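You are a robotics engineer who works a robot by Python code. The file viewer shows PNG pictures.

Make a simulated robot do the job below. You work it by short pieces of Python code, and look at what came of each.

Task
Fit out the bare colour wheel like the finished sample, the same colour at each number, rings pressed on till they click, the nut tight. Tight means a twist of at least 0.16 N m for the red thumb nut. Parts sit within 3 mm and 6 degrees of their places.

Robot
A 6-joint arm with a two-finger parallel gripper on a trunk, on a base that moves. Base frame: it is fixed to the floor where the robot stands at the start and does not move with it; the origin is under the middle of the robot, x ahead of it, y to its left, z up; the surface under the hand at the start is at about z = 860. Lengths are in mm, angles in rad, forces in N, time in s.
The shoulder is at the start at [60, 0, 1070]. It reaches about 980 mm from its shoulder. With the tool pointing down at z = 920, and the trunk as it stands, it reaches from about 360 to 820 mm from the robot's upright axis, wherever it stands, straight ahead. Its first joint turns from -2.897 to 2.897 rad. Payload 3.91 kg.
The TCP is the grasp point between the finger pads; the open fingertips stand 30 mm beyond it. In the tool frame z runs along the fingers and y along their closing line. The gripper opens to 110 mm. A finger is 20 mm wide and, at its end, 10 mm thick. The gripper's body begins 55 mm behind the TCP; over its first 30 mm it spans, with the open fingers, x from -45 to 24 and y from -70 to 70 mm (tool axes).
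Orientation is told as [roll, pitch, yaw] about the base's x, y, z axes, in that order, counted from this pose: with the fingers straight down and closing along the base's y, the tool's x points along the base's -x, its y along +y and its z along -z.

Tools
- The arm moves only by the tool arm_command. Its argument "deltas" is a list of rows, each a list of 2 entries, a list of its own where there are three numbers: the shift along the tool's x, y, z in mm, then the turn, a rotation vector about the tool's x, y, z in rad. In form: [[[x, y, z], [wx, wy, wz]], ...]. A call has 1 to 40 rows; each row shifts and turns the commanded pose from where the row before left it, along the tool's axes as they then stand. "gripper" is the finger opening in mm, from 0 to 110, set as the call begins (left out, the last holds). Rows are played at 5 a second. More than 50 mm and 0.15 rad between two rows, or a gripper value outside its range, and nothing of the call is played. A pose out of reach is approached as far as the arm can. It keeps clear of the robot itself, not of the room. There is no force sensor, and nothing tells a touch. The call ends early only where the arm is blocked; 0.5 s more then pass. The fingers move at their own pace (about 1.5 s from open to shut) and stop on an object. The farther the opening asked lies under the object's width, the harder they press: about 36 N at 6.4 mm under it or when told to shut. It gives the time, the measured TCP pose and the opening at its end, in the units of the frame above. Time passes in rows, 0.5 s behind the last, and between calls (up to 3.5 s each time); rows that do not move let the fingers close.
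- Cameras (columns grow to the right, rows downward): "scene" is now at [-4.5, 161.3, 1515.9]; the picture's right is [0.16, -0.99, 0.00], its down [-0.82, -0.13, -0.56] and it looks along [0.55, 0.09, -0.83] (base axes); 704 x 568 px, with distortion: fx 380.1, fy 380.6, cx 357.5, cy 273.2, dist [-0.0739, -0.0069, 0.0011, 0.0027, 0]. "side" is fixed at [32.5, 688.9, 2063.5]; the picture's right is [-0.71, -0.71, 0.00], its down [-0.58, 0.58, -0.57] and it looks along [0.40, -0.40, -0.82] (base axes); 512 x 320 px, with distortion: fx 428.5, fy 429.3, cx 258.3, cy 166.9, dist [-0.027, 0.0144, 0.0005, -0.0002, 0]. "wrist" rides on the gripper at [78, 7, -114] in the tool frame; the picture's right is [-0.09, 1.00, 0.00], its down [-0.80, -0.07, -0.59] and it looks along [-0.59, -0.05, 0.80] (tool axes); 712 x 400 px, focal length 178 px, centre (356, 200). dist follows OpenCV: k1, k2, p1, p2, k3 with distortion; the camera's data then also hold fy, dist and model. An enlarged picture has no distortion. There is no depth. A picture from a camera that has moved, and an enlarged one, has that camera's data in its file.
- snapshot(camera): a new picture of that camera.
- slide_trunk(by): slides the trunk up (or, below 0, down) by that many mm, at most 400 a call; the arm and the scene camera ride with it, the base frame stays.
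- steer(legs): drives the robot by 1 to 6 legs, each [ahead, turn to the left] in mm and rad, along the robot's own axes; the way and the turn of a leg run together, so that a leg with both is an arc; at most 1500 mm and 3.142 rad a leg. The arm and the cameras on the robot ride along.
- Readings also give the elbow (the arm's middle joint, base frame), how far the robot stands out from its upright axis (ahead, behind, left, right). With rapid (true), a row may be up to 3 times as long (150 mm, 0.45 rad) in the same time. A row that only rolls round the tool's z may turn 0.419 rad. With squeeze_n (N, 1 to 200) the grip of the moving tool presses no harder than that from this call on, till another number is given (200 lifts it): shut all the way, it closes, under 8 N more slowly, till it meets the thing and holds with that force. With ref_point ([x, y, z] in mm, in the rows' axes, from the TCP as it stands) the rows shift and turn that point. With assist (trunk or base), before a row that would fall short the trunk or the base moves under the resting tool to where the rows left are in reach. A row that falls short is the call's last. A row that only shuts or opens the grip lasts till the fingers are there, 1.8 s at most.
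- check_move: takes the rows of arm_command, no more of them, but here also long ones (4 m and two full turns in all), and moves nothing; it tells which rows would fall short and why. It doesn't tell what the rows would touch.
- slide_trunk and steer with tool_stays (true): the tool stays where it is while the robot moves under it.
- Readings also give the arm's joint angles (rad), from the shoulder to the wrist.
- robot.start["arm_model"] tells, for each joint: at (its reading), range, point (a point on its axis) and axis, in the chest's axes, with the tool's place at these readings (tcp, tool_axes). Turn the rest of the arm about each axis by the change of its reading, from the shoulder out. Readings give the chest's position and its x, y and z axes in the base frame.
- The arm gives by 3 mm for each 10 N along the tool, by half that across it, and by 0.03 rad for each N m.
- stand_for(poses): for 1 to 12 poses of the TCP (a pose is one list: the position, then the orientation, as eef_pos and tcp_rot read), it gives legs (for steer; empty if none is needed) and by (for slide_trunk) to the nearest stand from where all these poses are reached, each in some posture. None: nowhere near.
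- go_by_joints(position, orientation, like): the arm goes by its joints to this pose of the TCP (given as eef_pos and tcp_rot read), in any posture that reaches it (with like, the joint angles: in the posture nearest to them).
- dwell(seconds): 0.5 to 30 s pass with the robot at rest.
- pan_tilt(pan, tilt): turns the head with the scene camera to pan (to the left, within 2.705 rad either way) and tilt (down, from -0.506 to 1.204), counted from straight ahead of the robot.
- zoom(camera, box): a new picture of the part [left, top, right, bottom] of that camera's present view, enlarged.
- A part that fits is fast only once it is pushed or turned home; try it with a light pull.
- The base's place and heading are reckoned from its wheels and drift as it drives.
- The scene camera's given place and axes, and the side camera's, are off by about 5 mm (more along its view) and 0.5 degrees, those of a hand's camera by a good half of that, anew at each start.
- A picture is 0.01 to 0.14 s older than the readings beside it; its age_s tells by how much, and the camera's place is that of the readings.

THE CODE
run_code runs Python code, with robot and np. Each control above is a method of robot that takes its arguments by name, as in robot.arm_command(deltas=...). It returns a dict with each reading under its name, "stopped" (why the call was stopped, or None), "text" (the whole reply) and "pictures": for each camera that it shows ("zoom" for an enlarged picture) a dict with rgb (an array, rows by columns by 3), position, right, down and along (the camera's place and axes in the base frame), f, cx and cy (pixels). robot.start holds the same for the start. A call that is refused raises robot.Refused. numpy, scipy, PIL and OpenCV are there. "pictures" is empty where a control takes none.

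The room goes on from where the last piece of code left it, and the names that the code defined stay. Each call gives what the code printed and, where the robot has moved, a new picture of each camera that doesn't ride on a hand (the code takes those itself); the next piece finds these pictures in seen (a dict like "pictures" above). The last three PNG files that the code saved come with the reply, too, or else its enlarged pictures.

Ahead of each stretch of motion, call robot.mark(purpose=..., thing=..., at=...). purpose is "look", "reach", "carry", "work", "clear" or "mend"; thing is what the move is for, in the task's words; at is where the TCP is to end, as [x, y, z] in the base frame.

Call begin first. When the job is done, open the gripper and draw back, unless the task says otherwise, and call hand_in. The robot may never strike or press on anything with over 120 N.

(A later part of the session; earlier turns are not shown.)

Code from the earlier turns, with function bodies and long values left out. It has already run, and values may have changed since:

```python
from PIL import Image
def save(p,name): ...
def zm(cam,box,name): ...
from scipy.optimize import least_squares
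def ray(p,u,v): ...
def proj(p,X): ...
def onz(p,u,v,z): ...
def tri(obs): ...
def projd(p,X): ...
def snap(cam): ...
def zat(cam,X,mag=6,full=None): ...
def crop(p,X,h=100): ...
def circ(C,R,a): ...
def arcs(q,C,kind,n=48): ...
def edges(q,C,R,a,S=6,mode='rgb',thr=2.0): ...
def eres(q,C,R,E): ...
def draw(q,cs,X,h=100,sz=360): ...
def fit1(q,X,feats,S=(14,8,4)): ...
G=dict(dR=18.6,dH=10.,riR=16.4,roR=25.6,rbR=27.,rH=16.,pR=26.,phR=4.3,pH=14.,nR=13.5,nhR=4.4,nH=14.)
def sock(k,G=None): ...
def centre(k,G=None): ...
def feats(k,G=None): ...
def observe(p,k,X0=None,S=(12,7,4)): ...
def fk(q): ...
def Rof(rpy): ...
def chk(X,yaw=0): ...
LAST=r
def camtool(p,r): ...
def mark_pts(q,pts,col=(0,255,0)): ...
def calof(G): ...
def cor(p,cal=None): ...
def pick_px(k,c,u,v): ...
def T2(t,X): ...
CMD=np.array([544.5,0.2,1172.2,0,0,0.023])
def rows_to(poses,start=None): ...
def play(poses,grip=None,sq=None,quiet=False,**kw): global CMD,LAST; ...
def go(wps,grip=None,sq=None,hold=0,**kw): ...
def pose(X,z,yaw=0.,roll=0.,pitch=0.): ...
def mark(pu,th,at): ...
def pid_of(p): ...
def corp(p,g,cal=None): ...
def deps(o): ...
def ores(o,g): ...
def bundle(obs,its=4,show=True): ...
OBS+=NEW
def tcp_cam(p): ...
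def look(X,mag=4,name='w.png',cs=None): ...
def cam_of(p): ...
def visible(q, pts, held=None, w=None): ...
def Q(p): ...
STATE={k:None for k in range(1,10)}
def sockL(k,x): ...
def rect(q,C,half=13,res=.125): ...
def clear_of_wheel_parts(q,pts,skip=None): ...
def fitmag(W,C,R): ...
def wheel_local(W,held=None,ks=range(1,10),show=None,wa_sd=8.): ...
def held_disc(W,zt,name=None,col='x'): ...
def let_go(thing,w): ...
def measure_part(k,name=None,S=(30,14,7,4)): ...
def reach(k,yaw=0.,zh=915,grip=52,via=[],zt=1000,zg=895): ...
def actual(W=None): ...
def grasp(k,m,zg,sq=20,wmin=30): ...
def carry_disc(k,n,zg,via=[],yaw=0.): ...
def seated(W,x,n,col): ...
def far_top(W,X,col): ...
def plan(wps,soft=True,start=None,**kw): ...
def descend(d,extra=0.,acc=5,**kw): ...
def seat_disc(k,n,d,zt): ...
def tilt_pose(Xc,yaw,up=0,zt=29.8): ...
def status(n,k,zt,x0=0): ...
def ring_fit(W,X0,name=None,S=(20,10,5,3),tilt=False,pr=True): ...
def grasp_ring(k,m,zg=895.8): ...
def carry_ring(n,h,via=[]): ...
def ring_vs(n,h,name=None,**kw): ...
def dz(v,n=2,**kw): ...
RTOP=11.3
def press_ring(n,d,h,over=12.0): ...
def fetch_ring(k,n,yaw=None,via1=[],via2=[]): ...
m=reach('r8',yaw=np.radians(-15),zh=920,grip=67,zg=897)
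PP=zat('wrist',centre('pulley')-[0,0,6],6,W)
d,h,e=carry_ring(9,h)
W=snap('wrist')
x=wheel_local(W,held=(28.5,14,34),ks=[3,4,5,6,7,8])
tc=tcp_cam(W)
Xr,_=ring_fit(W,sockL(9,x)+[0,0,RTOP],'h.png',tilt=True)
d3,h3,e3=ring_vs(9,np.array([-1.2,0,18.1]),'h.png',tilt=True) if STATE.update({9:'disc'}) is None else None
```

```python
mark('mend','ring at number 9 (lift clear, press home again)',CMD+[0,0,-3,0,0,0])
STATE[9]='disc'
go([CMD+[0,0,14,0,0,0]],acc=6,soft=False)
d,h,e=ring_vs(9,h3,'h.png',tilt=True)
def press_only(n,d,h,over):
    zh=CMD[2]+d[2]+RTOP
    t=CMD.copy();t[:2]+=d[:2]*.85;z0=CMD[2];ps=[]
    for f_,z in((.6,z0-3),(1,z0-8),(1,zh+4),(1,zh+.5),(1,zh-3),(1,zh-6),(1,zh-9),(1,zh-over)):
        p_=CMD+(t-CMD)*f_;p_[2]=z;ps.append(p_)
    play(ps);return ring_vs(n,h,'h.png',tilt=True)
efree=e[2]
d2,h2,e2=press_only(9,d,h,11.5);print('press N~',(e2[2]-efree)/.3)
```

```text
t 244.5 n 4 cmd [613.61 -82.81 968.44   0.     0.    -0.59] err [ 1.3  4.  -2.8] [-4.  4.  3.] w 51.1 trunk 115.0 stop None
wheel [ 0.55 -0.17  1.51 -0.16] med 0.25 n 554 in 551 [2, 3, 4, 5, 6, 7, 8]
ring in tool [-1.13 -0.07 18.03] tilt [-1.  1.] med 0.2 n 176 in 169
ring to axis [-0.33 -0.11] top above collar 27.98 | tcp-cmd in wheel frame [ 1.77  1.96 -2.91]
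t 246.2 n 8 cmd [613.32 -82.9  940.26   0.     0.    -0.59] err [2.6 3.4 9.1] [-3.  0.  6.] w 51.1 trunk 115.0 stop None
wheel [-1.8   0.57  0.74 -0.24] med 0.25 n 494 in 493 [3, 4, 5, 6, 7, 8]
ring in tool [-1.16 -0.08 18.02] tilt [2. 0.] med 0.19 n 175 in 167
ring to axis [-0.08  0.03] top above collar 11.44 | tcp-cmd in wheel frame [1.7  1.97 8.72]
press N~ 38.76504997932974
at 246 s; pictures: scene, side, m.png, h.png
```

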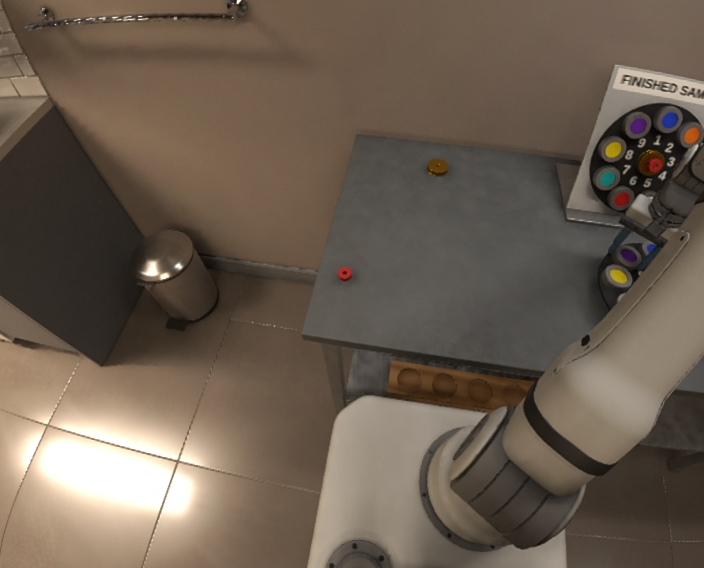

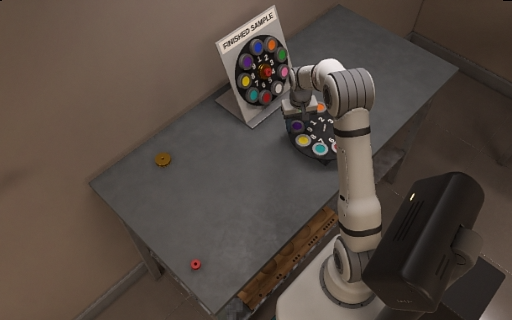

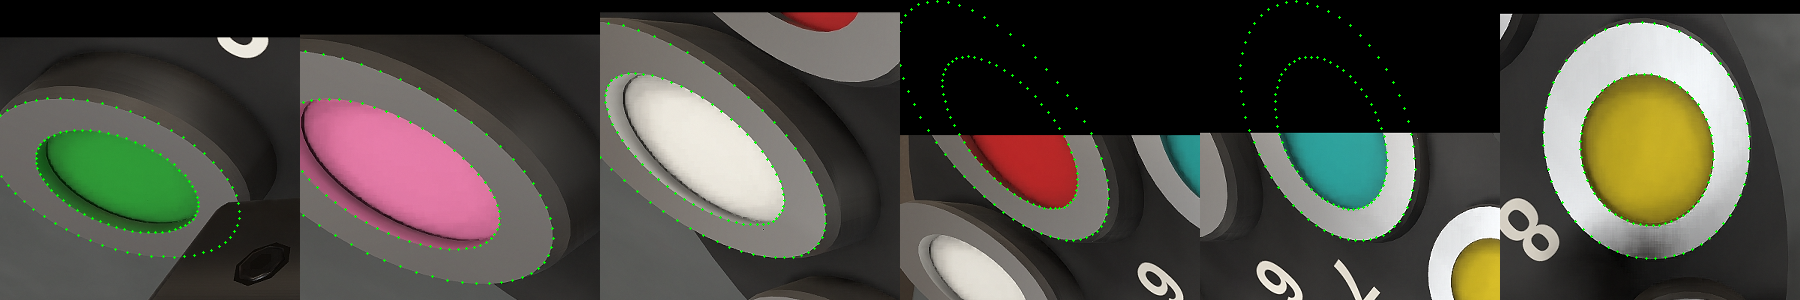

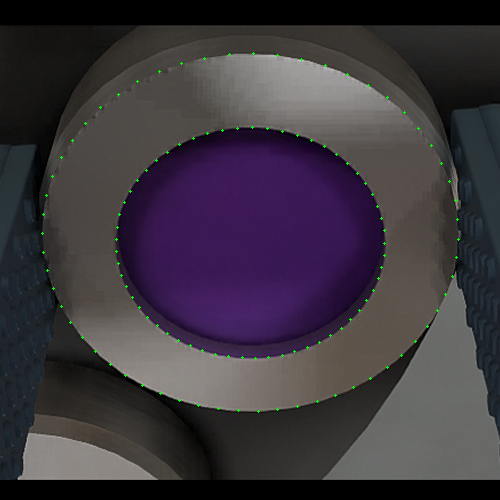

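```python
mark('work','ring at number 9 (light pull)',pose(CMD,949))
dz(954.5-CMD[2],4)
d3,h3,e3=ring_vs(9,h2,'h.png',tilt=True)
```

```text
t 247.5 n 4 cmd [613.32 -82.9  954.5    0.     0.    -0.59] err [2.6 2.7 0.7] [-4.  3.  6.] w 51.1 trunk 115.0 stop None
wheel [-0.38  1.78  0.7   2.56] med 0.25 n 503 in 502 [3, 4, 5, 6, 7, 8]
ring in tool [-1.17 -0.08 18.04] tilt [-3.  1.] med 0.2 n 179 in 170
ring to axis [-0.18  0.05] top above collar 15.52 | tcp-cmd in wheel frame [ 1.87  1.93 -1.41]
at 247 s; pictures: scene, side, m.png, h.png
```

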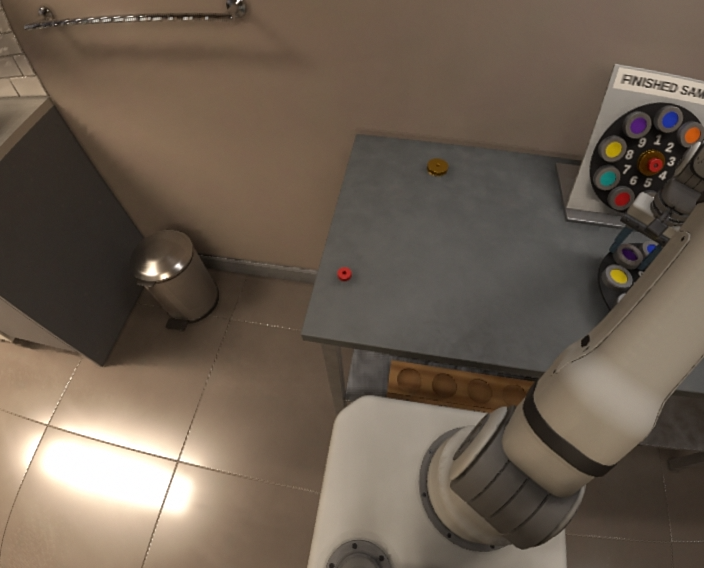

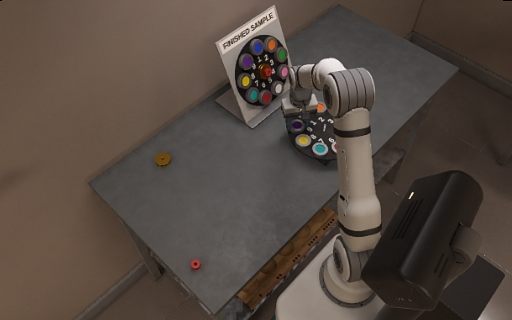

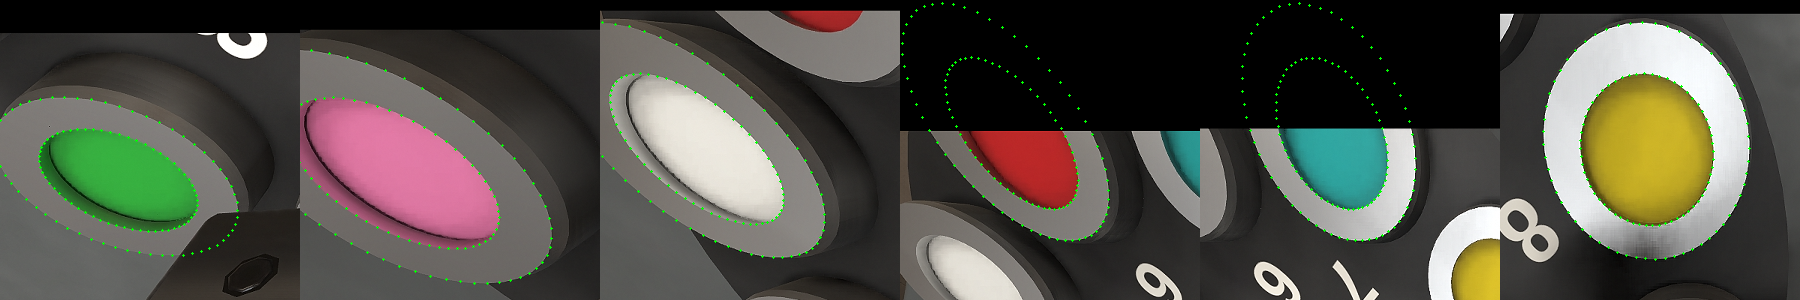

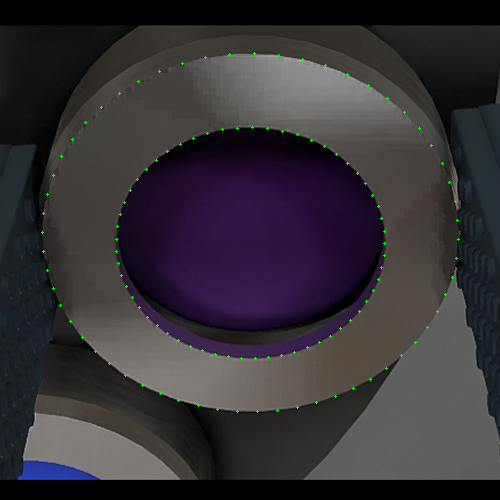

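```python
import os,glob
fs=sorted(glob.glob('*_zoom.png'),key=lambda s:int(s.split('_')[0]));print(len(fs),fs[:3],fs[-3:]);print([f for f in os.listdir('.') if not f.endswith('_zoom.png')][:20])
im=Image.open(fs[-1]);print(im.info)
```

```text
0 [] []
['s3.png', 'p1.png', 'now.json', '.link', 'w2.png', 'wheel.png', 'm2.png', '.new', 'parts.png', 'a.png', 'p2.png', '.mark', 'c.png', 'h.png', 'sample.png', 'w.png', '.shown', 's2.png', 'wr_w.png', 'wr0.png']
Traceback (most recent call last):
  File "code68", line 4, in <module>
    im=Image.open(fs[-1]);print(im.info)
                  ~~^^^^
IndexError: list index out of range
at 247 s; pictures: none, as the robot has not moved
```

```python
def ring_profile(q,C,name=None):
    # fit top centre (x,y,z free), then outer radius, chamfer depth and height
    x=np.r_[C,26.95,2.6,15.2]
    for S in(5,3,2):
        Es=[]
        for j,(kd,md) in enumerate((('near','rgb'),('all','rgb'),('near','rgb'),('near','rgb'))):
            R,dz_=[(G['riR'],0),(G['roR'],0),(x[3],-x[4]),(x[3],-x[5])][j]
            a=arcs(q,x[:3],kd,160)
            if j==3:a=a[0]-.3+np.linspace(0,3.1,90)
            Es.append(edges(q,x[:3]+[0,0,dz_],R,a,S,md,.6))
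        def f(x): return np.concatenate([eres(q,x[:3]+[0,0,dz_],R,E) for (R,dz_),E in zip([(G['riR'],0),(G['roR'],0),(x[3],-x[4]),(x[3],-x[5])],Es)])
        r=least_squares(f,x,loss='cauchy',f_scale=.5);x=r.x
    print(x[:3]-C,'R,chamfer,H',x[3:],'med',np.median(abs(r.fun)).round(2),[len(E[0]) for E in Es])
    return draw(q,[(x[:3]+[0,0,-x[5]],x[3]),(x[:3]+[0,0,-x[4]],x[3])],x[:3]-[0,0,6],270,700)
o=[o for o in OBS if o['k']=='r7' and o['p']['cam']=='wrist'][-1]
ims=[ring_profile(corp(o['p'],G),centre('r7')-[0,0,.28])]
W=snap('wrist');x=wheel_local(W,held=(28.5,17,34))
for k in (4,3):
    C=sockL(k,x)+[0,0,RTOP];ims.append(ring_profile(Q(zat('wrist',C-[0,0,7],4,W)),C))
Image.fromarray((np.clip(np.hstack(ims)/255,0,1)**.6*255).astype(np.uint8)).save('m.png')
```

```text
[ 0.04  0.11 -0.08] R,chamfer,H [26.8   3.02 15.44] med 0.01 [80, 160, 80, 78]
wheel [-0.38  1.78  0.7   2.56] med 0.24 n 503 in 502 [3, 4, 5, 6, 7, 8]
[-0.06 -0.09 -0.09] R,chamfer,H [26.81  2.98 15.41] med 0.24 [80, 159, 80, 84]
[-0.05 -0.23 -0.22] R,chamfer,H [26.86  2.96 15.39] med 0.01 [80, 144, 78, 84]
at 247 s; pictures: none, as the robot has not moved
```

```python
mark('mend','ring at number 9 (lift clear, press home again)',CMD+[0,0,-3,0,0,0])
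go([CMD+[0,0,15,0,0,0]],acc=6,soft=False)
d,h,e=ring_vs(9,h3,None,tilt=True)
t=CMD.copy();t[:2]+=d[:2]*.8;t[2]+=d[2]+11.4+1.0
ps=[]
for z in (13,8.5,5,3,1.5,.5,0):
    p_=t.copy();p_[2]+=z;ps.append(p_)
play(ps)
d1,h1,e1=ring_vs(9,h,'h.png',tilt=True)
```

```text
t 248.5 n 4 cmd [613.32 -82.9  969.5    0.     0.    -0.59] err [ 0.6  2.4 -0.7] [-4.  4.  6.] w 51.1 trunk 115.0 stop None
wheel [-0.88  0.55  2.39 -0.14] med 0.24 n 549 in 547 [2, 3, 4, 5, 6, 7, 8]
ring in tool [-1.16 -0.07 18.02] tilt [-3.  0.] med 0.15 n 178 in 168
ring to axis [0.38 0.4 ] top above collar 29.63 | tcp-cmd in wheel frame [ 1.3   1.58 -2.32]
t 250.3 n 7 cmd [613.63 -82.58 952.27   0.     0.    -0.59] err [ 1.1  2.9 -2. ] [-3.  3.  8.] w 51.1 trunk 115.0 stop None
wheel [ 0.08  0.37 -0.67  1.21] med 0.25 n 501 in 500 [3, 4, 5, 6, 7, 8]
ring in tool [-1.16 -0.07 18.02] tilt [-3.  1.] med 0.18 n 178 in 169
ring to axis [ 0.06 -0.25] top above collar 12.84 | tcp-cmd in wheel frame [ 1.33  1.9  -1.88]
at 250 s; pictures: scene, side, m.png, h.png
```

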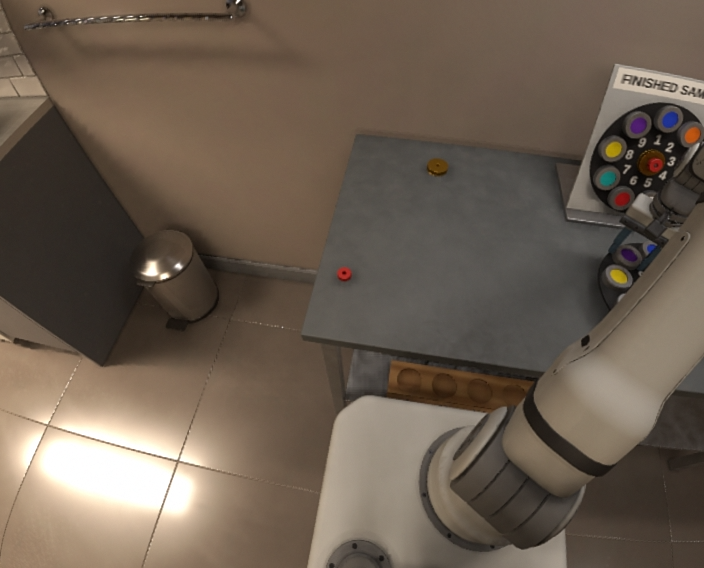

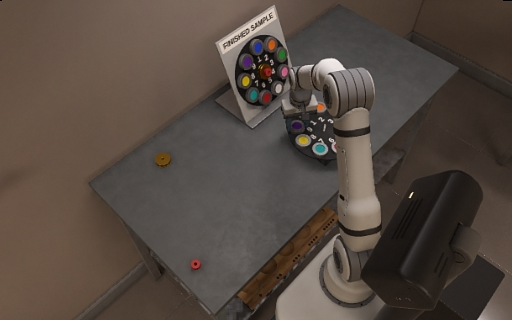

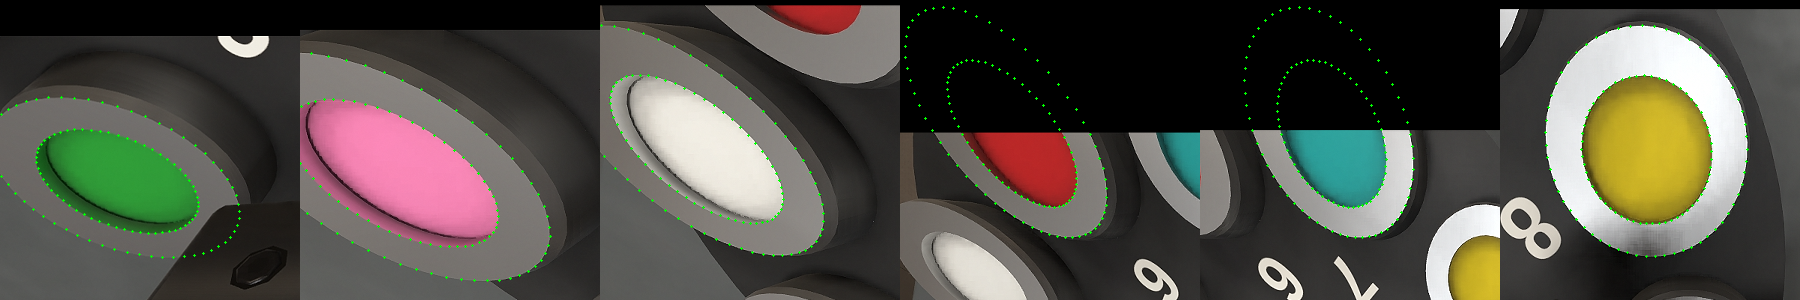

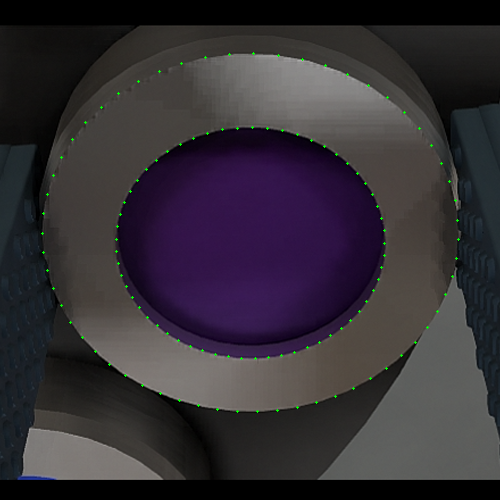

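```python
for v in (-1.8,-1.5,-3):
    dz(v,1);d1,h1,e1=ring_vs(9,h,None,tilt=True)
save(zat('wrist',centre(9),6),'h.png')
```

```text
t 250.7 n 1 cmd [613.63 -82.58 950.47   0.     0.    -0.59] err [1.9 3.1 0. ] [-2.  2.  5.] w 51.1 trunk 115.0 stop None
wheel [-0.62  1.45  0.64  0.04] med 0.25 n 495 in 493 [3, 4, 5, 6, 7, 8]
ring in tool [-1.15 -0.07 18.  ] tilt [-3.  1.] med 0.17 n 176 in 168
ring to axis [ 0.13 -0.16] top above collar 12.14 | tcp-cmd in wheel frame [ 1.26  1.81 -0.8 ]
t 251.0 n 1 cmd [613.63 -82.58 948.97   0.     0.    -0.59] err [ 1.3  3.7 -0.1] [-2.  0.  5.] w 51.1 trunk 115.0 stop None
wheel [0.21 0.25 1.57 1.81] med 0.25 n 498 in 494 [3, 4, 5, 6, 7, 8]
ring in tool [-1.14 -0.07 17.99] tilt [-1.  2.] med 0.18 n 176 in 167
ring to axis [-0.13  0.03] top above collar 11.47 | tcp-cmd in wheel frame [1.51 1.59 0.01]
t 251.4 n 1 cmd [613.63 -82.58 945.97   0.     0.    -0.59] err [1.2 3.7 2.9] [0. 0. 5.] w 51.1 trunk 115.0 stop None
wheel [0.18 0.25 1.52 1.75] med 0.25 n 498 in 495 [3, 4, 5, 6, 7, 8]
ring in tool [-1.13 -0.07 17.98] tilt [-1.  2.] med 0.2 n 178 in 170
ring to axis [-0.12  0.02] top above collar 11.46 | tcp-cmd in wheel frame [1.49 1.59 3.  ]
at 251 s; pictures: scene, side, h.png
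```

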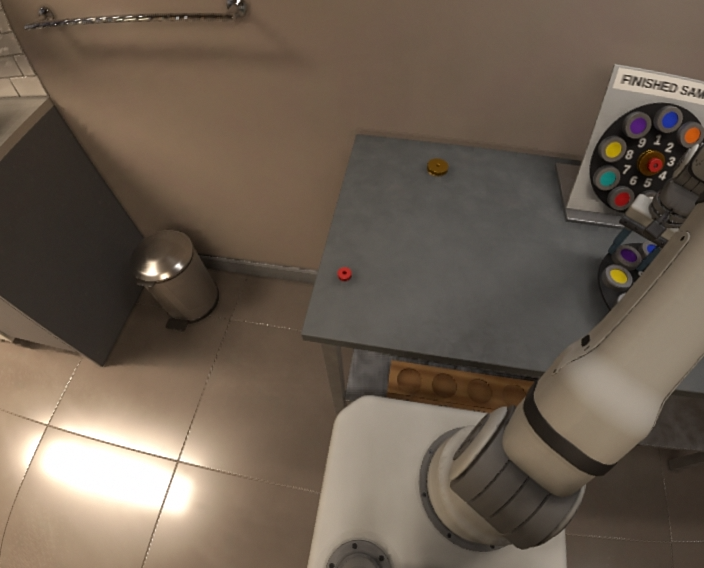

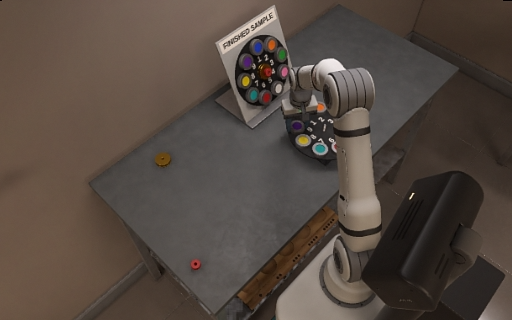

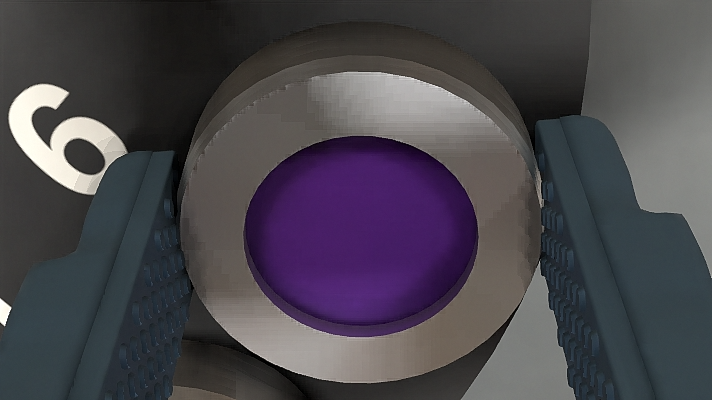

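```python
dz(-4,1)
mark('work','ring at number 9 (light pull)',pose(CMD,949))
play([pose(CMD,z,CMD[5]) for z in (945.5,948.5,950.6,951.8,952.45)])
d3,h3,e3=ring_vs(9,h1,'h.png',tilt=True)
assert -d3[2]<11.75
let_go('ring at number 9',63)
W=snap('wrist');x=wheel_local(W,held=(28.5,14,34),ks=[3,4,5,6,7,8]);tc=tcp_cam(W)
print('tcp-cmd after opening',tc[:3]-(sockL(9,x)-centre(9))-CMD[:3])
Xr,_=ring_fit(W,sockL(9,x)+[0,0,RTOP],'h.png',tilt=True);print(Xr-sockL(9,x));STATE[9]='ring'
```

```text
t 251.8 n 1 cmd [613.63 -82.58 941.97   0.     0.    -0.59] err [1.2 3.7 6.8] [0. 0. 5.] w 51.1 trunk 115.0 stop None
t 253.1 n 5 cmd [613.63 -82.58 952.45   0.     0.    -0.59] err [ 1.3  3.7 -3.6] [0. 2. 5.] w 51.1 trunk 115.0 stop None
wheel [0.2  0.28 1.51 1.75] med 0.25 n 498 in 495 [3, 4, 5, 6, 7, 8]
ring in tool [-1.13 -0.07 17.99] tilt [-2.  2.] med 0.18 n 176 in 167
ring to axis [-0.14  0.04] top above collar 11.44 | tcp-cmd in wheel frame [ 1.53  1.56 -3.49]
t 253.9 n 1 cmd [613.63 -82.58 952.45   0.     0.    -0.59] err [ 2.5  2.5 -0.4] [0. 2. 5.] w 63.1 trunk 115.0 stop None
wheel [-0.52  1.11  1.9   0.67] med 0.24 n 499 in 497 [3, 4, 5, 6, 7, 8]
tcp-cmd after opening [ 1.74  1.55 -1.71]
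ring in tool [-0.81 -0.19 20.  ] tilt [-0. -0.] med 0.22 n 176 in 167
[ 0.02 -0.02 11.22]
at 254 s; pictures: scene, side, m.png, h.png
```

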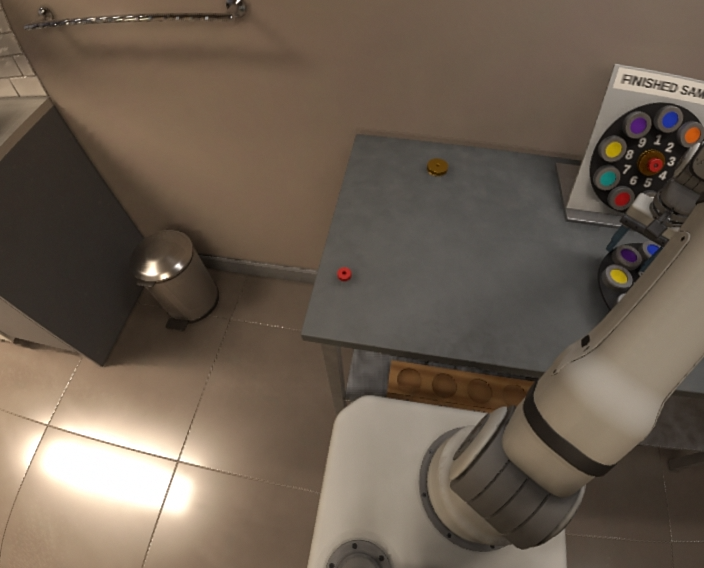

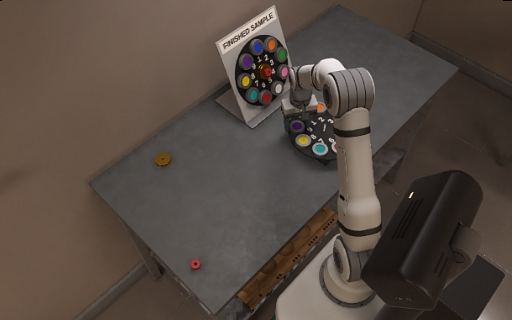

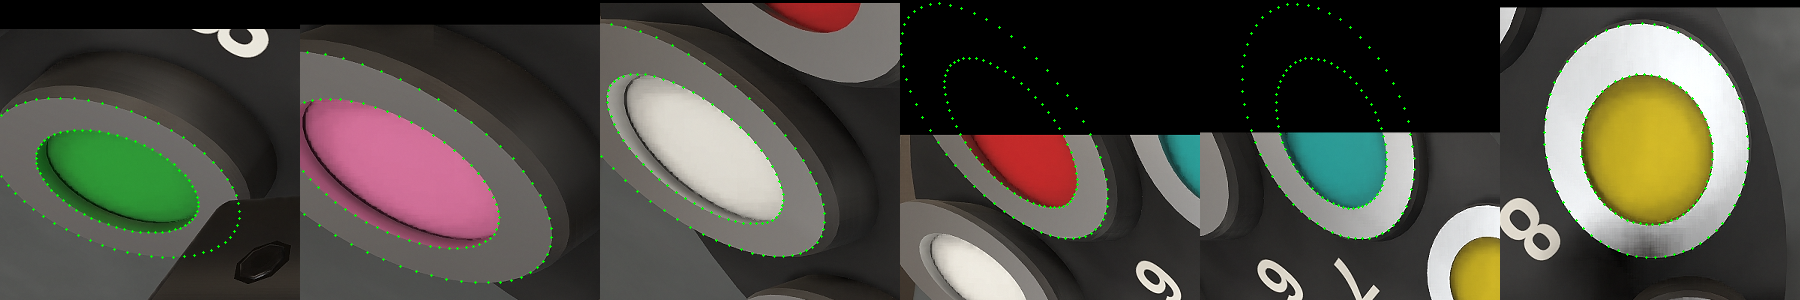

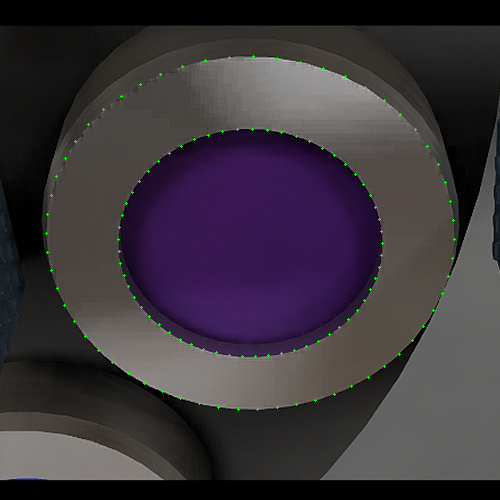

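```python
A0=np.array([G['wx'],G['wy'],G['wz']])+x[:3]
pa=zat('wrist',A0+[0,0,10],5,W);q=Q(pa)
im1=draw(q,[(A0+[0,0,-4.03],4),(A0+[0,0,24.2],3),(A0+[0,0,23.2],4)],A0+[0,0,10],200,800)
def pulley_fit(q,C,S=(20,10,5,3),free=False,vis=True):
    x=np.r_[C,G['pR'],G.get('pC',5.3)].astype(float)
    for s in S:
        a=arcs(q,x[:3],'far',160)
        if vis:a=a[visible(q,circ(x[:3],x[3]-1,a))]
        E1=edges(q,x[:3],x[3],a,s,'chroma',.8)
        a=arcs(q,x[:3],'near',60);E2=edges(q,x[:3],x[4],a,min(s,4),'rgb',.8) if s<6 else None
        def f(x):
            r=eres(q,x[:3],x[3],E1)
            if E2 is not None:r=np.r_[r,eres(q,x[:3],x[4],E2)]
            return np.r_[r,(x[2]-C[2])/.05,(x[3]-G['pR'])/(1 if free else .001),(x[4]-G.get('pC',5.3))/(1 if free else .001)]
        r=least_squares(f,x,loss='soft_l1');x=r.x
    return x,np.median(abs(r.fun)),len(r.fun)
qp=cor(PP);xp,med,n=pulley_fit(qp,centre('pulley'),free=True,vis=False);print(xp-np.r_[centre('pulley'),0,0],med,n)
im2=draw(qp,[(xp[:3],xp[3]),(xp[:3],xp[4]),(xp[:3]-[0,0,1],4.3),(xp[:3]-[0,0,12.8],xp[3])],xp[:3]-[0,0,5],190,800)
Image.fromarray((np.clip(np.hstack([im1,im2])/255,0,1)**.7*255).astype(np.uint8)).save('m.png')
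```

```text
[ 0.39 -1.65 -0.   26.95  5.02] 0.23358578695773854 113
at 254 s; pictures: m.png
```

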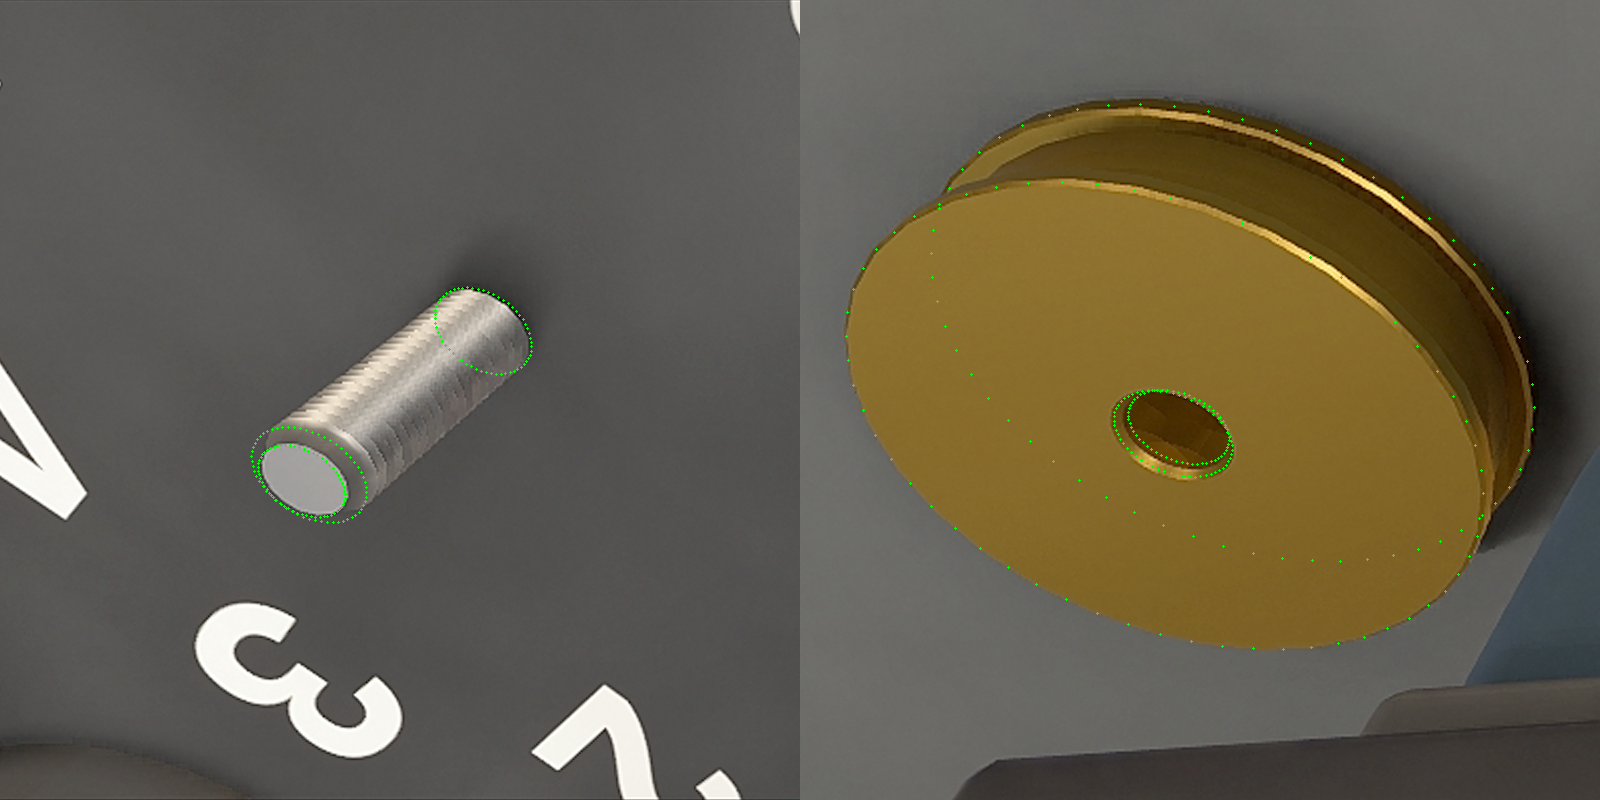

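```python
G['pR']=26.95;G['pC']=5.02
def pulley_meas(W,C,name=None):
    mag,_=fitmag(W,C,27);q=Q(zat('wrist',C,min(6,mag*1.1),W));tc=tcp_cam(W);x=np.array(C,float)
    for s in (24,12,6,3):
        a=arcs(q,x,'far',160);a=np.r_[a,a[0]-np.linspace(.02,.2,6),a[-1]+np.linspace(.02,.2,6)];a=a[visible(q,circ(x,G['pR']-1,a))]
        E1=edges(q,x,G['pR'],a,s,'chroma',.8)
        E2=edges(q,x,G['pC'],arcs(q,x,'near',60),min(s,4),'rgb',.8) if s<7 else None
        def f(x):
            r=eres(q,x,G['pR'],E1)
            if E2 is not None:r=np.r_[r,eres(q,x,G['pC'],E2)]
            return np.r_[r,(x[2]-C[2])/(.2 if s>10 else 3)]
        r=least_squares(f,x,loss='soft_l1');x=r.x
    print('pulley in tool',Rof(tc[3:]).T@(x-tc[:3]),'med',round(np.median(abs(r.fun)),2),'n',len(r.fun),'camerr',(tc-CMD)[:3])
    if name:Image.fromarray(draw(q,[(x,G['pR']),(x,G['pC'])],x,220,600)).save(name)
    return x,tc
OFF=np.array([0.3,2.6,-2.3,0,0,0])
X=centre('pulley');yw=np.radians(-15);mark('reach','brass pulley',pose(X,891.5))
go([pose(CMD,1000,CMD[5]),pose([700,130],1000,-.45),pose(X,975,yw)-OFF,pose(X,916,yw)-OFF],grip=67,blend=70)
W=snap('wrist');Xp,tc=pulley_meas(W,X,'part.png');print(Xp-X,Xp-tc[:3])
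```

```text
t 257.8 n 17 cmd [875.88 307.6  918.3    0.     0.    -0.26] err [-0.2  4.6 -4.1] [ 1. -2.  9.] w 66.9 trunk 115.0 stop None
pulley in tool [-1.07 -1.79 42.27] med 0.26 n 123 camerr [ 0.09  4.69 -2.32]
[0.51 0.04 0.47] [  0.72  -2.05 -42.27]
at 258 s; pictures: scene, side, part.png
```

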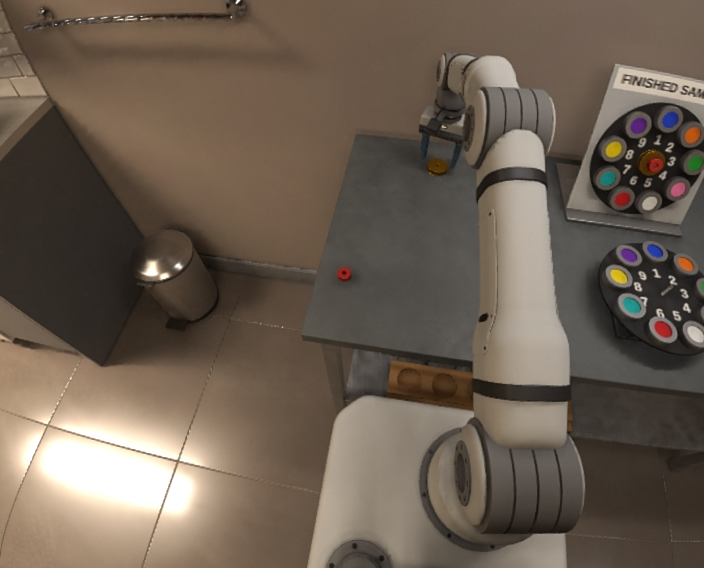

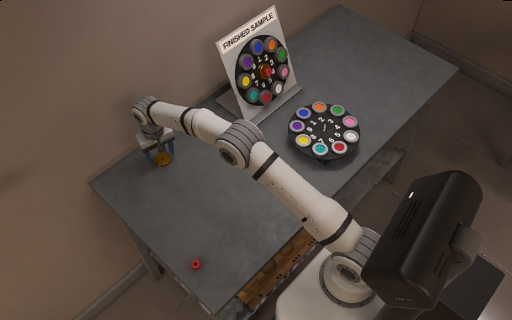

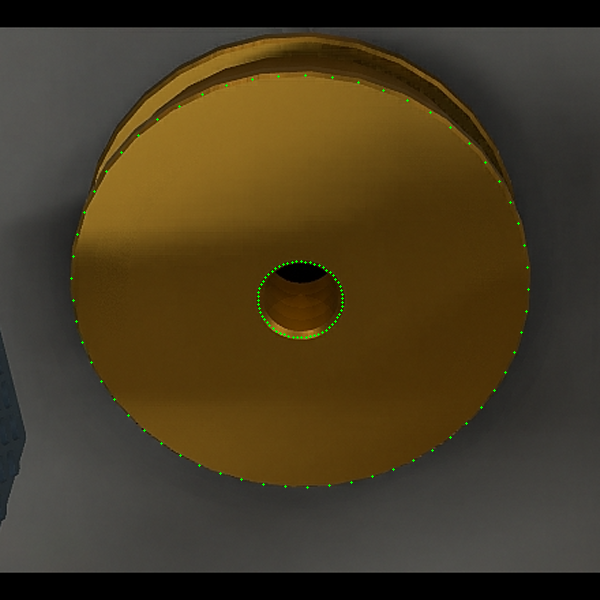

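```python
descend(np.array([0.6,-1.8,-23.8]),acc=7)
W=snap('wrist');Xp,tc=pulley_meas(W,Xp)
assert np.linalg.norm((Xp-tc[:3])[:2])<3
play([CMD.copy()],grip=0,sq=25);assert LAST['gripper_width']>45
W=snap('wrist');Xp,tc=pulley_meas(W,Xp);h=Rof(tc[3:]).T@(Xp-tc[:3])
OFFW=np.array([1.3,1.6,-2.2,0,0,0])
AXT=np.array([G['wx'],G['wy'],G['wz']+24.2])
T=AXT+[0,0,13.2+8]-Rof([0,0,yw])@h
mark('carry','brass pulley onto the axle',T-[0,0,36])
go([pose(CMD,985,yw),pose([690,120],1012,yw),pose(T,1015,yw)-OFFW,pose(T,T[2],yw)-OFFW],blend=60)
def pul_vs(h,name='h.png'):
    W=snap('wrist');tc=tcp_cam(W);x=wheel_local(W,held=(28.5,h[2]-1,h[2]+14),show='m.png')
    Xp,tc=pulley_meas(W,tc[:3]+Rof(tc[3:])@h,name);C=np.array([G['wx'],G['wy'],G['wz']-4.03])+x[:3];d=C-Xp
    print('pulley to axis',d[:2],'top above plate',round(-d[2],2),'tcp-cmd',tc[:3]-x[:3]-CMD[:3]);return d,Rof(tc[3:]).T@(Xp-tc[:3])
d,h=pul_vs(h)
```

```text
t 258.8 n 4 cmd [876.48 305.8  894.5    0.     0.    -0.26] err [-1.3  4.  -2.6] [ 1. -2.  9.] w 66.9 trunk 115.0 stop None
pulley in tool [-0.44  0.67 18.29] med 0.49 n 123 camerr [-1.32  3.57 -2.39]
t 260.0 n 1 cmd [876.48 305.8  894.5    0.     0.    -0.26] err [-1.3  4.1 -2.3] [ 1. -2.  9.] w 49.0 trunk 115.0 stop None
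pulley in tool [-0.53 -0.2  19.06] med 0.47 n 98 camerr [-1.41  3.66 -2.08]
t 264.3 n 20 cmd [ 542.72 -144.35  986.19    0.      0.     -0.26] err [ 2.3  2.4 -2.1] [-1. -2.  9.] w 49.0 trunk 115.0 stop None
wheel [0.66 1.73 0.79 0.39] med 0.25 n 629 in 628 [3, 4, 5, 6, 7, 8, 9]
pulley in tool [-0.01 -0.13 18.36] med 0.37 n 93 camerr [ 2.5   3.16 -2.44]
pulley to axis [-0.08 -0.02] top above plate 49.1 tcp-cmd [ 1.84  1.43 -3.23]
at 264 s; pictures: scene, side, h.png
```

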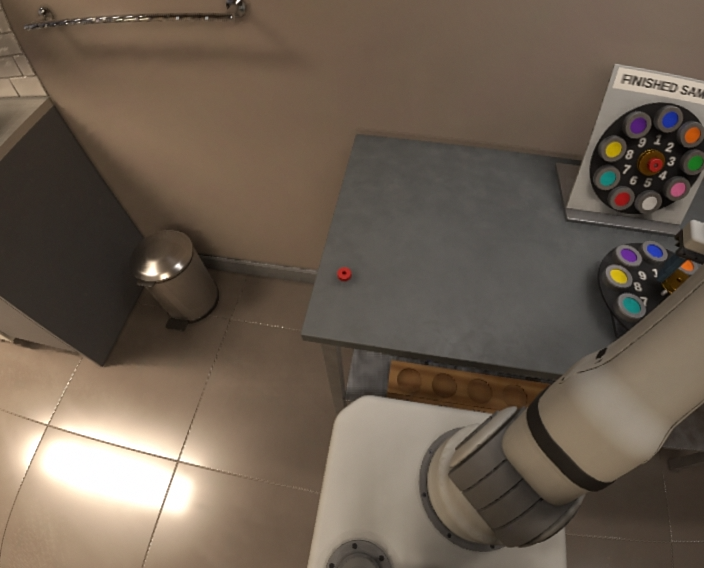

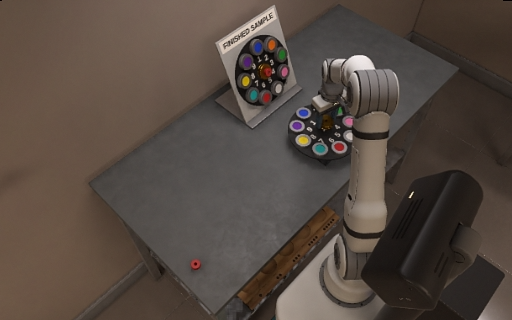

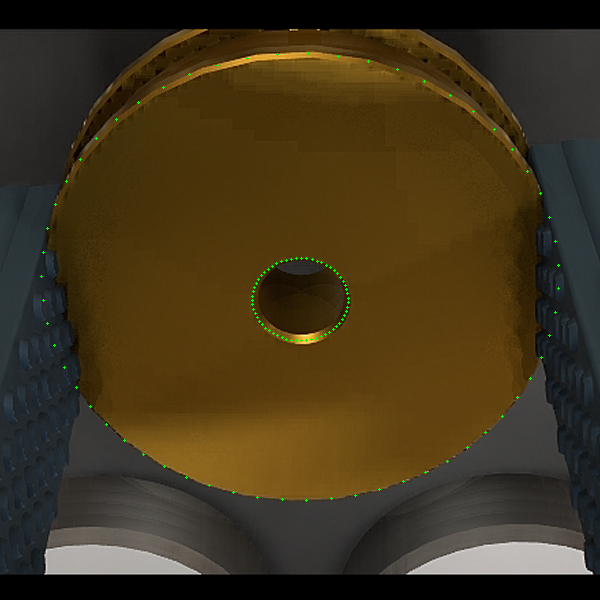

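```python
t=CMD.copy();t[:2]+=d[:2]+[-.2,0]
ps=[]
for z in(-2.5,-6,-9,-12,-14):
    p_=t.copy();p_[2]+=z;ps.append(p_)
play(ps)
d,h2=pul_vs(h)
assert -d[2]<37.5 and abs(h2[2]-h[2])<1.2
go([CMD+np.r_[d[:2]*.5,d[2]+13.2-.8,0,0,0]],acc=4,soft=False)
d,h2=pul_vs(h2)
```

```text
t 265.6 n 5 cmd [ 542.44 -144.37  972.19    0.      0.     -0.26] err [ 3.1  3.6 -3.3] [ 1. -2.  9.] w 49.0 trunk 115.0 stop None
wheel [0.64 1.41 0.42 0.54] med 0.25 n 611 in 610 [3, 4, 5, 6, 7, 8, 9]
pulley in tool [-0.97 -0.17 19.52] med 0.45 n 97 camerr [ 3.01  3.19 -3.12]
pulley to axis [-1.2  -0.08] top above plate 33.64 tcp-cmd [ 2.37  1.78 -3.54]
t 266.9 n 5 cmd [ 541.84 -144.41  950.95    0.      0.     -0.26] err [ 2.1  2.7 -1.8] [-1. -2.  9.] w 49.0 trunk 115.0 stop None
wheel [ 1.02  0.88  1.35 -2.23] med 0.25 n 574 in 568 [3, 4, 5, 6, 7, 8, 9]
pulley in tool [ 0.03 -0.13 18.25] med 0.43 n 97 camerr [ 3.21  2.69 -0.73]
pulley to axis [ 0.48 -0.35] top above plate 15.13 tcp-cmd [ 2.19  1.81 -2.08]
at 267 s; pictures: scene, side, h.png
```

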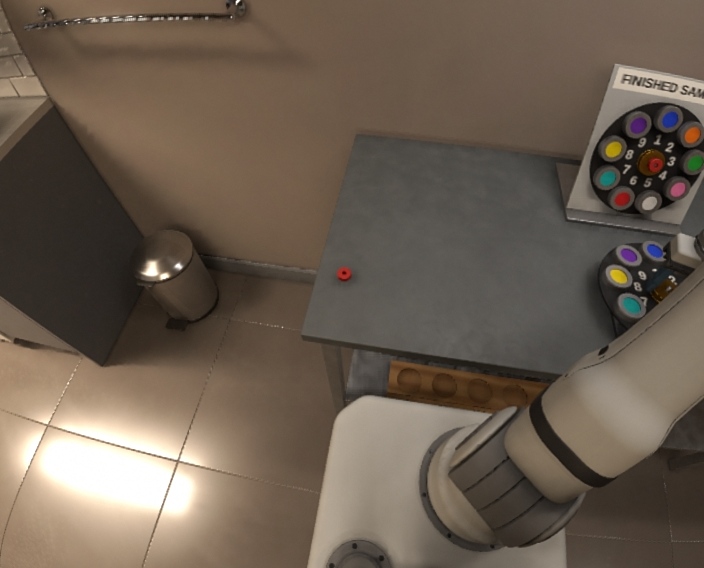

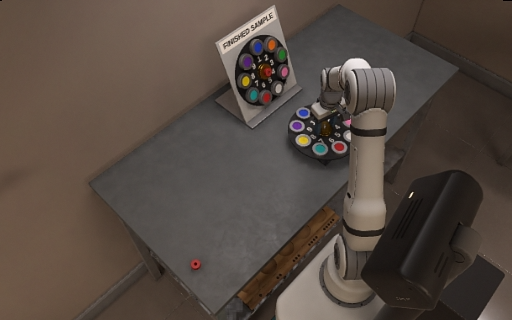

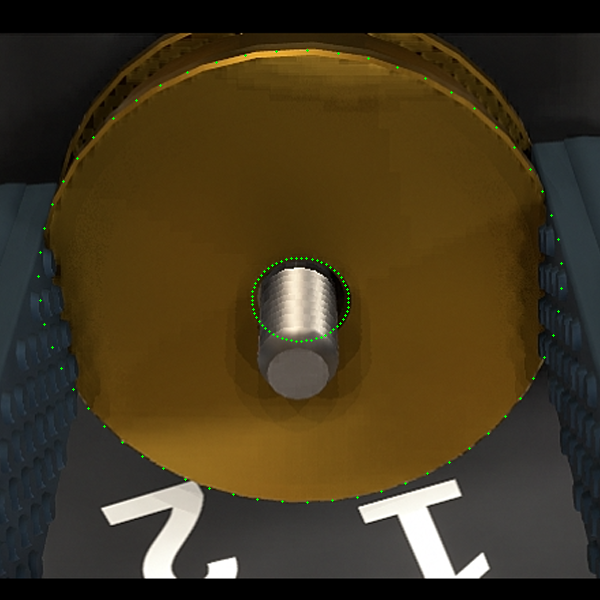

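```python
z_before=CMD[2]-2.08
dz(-3,1)
d,h2=pul_vs(h2)
```

```text
t 267.5 n 1 cmd [ 541.84 -144.41  947.95    0.      0.     -0.26] err [ 3.   2.3 -0.2] [ 1. -3.  9.] w 49.0 trunk 115.0 stop None
wheel [-0.48  1.13  2.24 -0.11] med 0.24 n 571 in 570 [3, 4, 5, 6, 7, 8, 9]
pulley in tool [ 0.09 -0.11 18.09] med 0.36 n 93 camerr [1.58 2.8  1.34]
pulley to axis [ 0.64 -0.21] top above plate 13.47 tcp-cmd [ 2.07  1.67 -0.89]
at 268 s; pictures: scene, side, h.png
```

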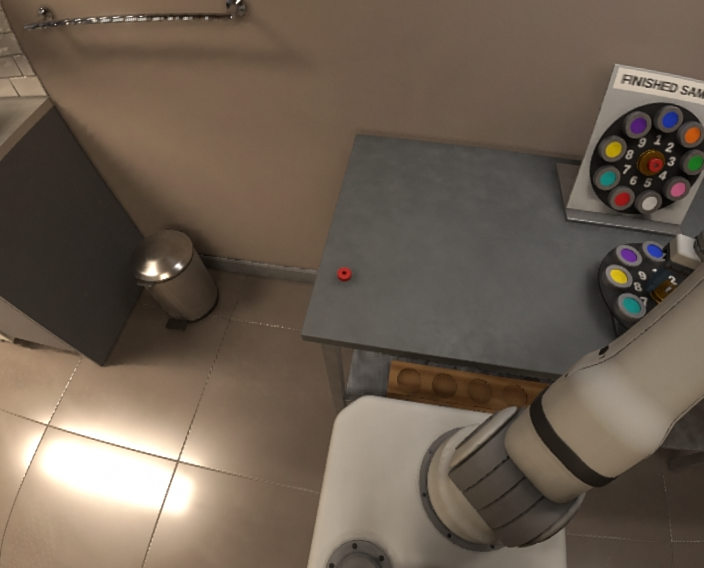

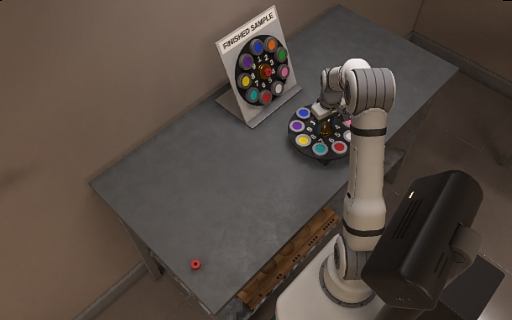

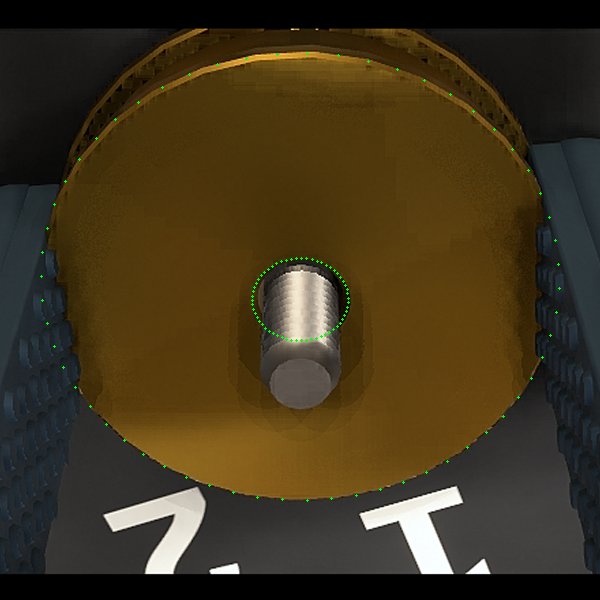

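```python
let_go('brass pulley',62)
W=snap('wrist');Xp,tc=pulley_meas(W,tc[:3]*0+np.array([G['wx'],G['wy']+1,G['wz']+10.3]));x=wheel_local(W,held=(28.5,16,34));print('pulley top above plate',Xp[2]-(G['wz']-4.03+x[2]),(Xp-np.array([G['wx'],G['wy'],0])-x[:3])[:2])
X=centre('nut');yw=np.radians(55);print(X)
mark('reach','red thumb nut',pose(X,895))
OFF=np.array([-0.8,3.0,-2.3,0,0,0])
go([pose(CMD,1012,CMD[5]),pose(X,980,yw)-OFF,pose(X,919,yw)-OFF],grip=62,blend=60)
W=snap('wrist');pn=zat('wrist',X-[0,0,5],6,W);save(pn,'part.png');save(zat('scene',X-[0,0,7],6),'b.png')
```

```text
t 268.1 n 1 cmd [ 541.84 -144.41  947.95    0.      0.     -0.26] err [ 2.9  3.5 -1.6] [ 1. -3.  9.] w 62.8 trunk 115.0 stop None
pulley in tool [ 0.23 -0.06 16.53] med 0.39 n 121 camerr [ 2.78  2.74 -0.95]
wheel [ 0.7   1.08  1.28 -1.72] med 0.25 n 549 in 548 [3, 4, 5, 6, 7, 8]
pulley top above plate 13.698861710527126 [-0.75  0.3 ]
[507.93 478.42 875.54]
t 272.8 n 21 cmd [508.73 475.42 921.3    0.     0.     0.96] err [-0.9  1.1 -1.4] [4. 3. 6.] w 62.8 trunk 115.0 stop None
at 273 s; pictures: scene, side, part.png, b.png
```

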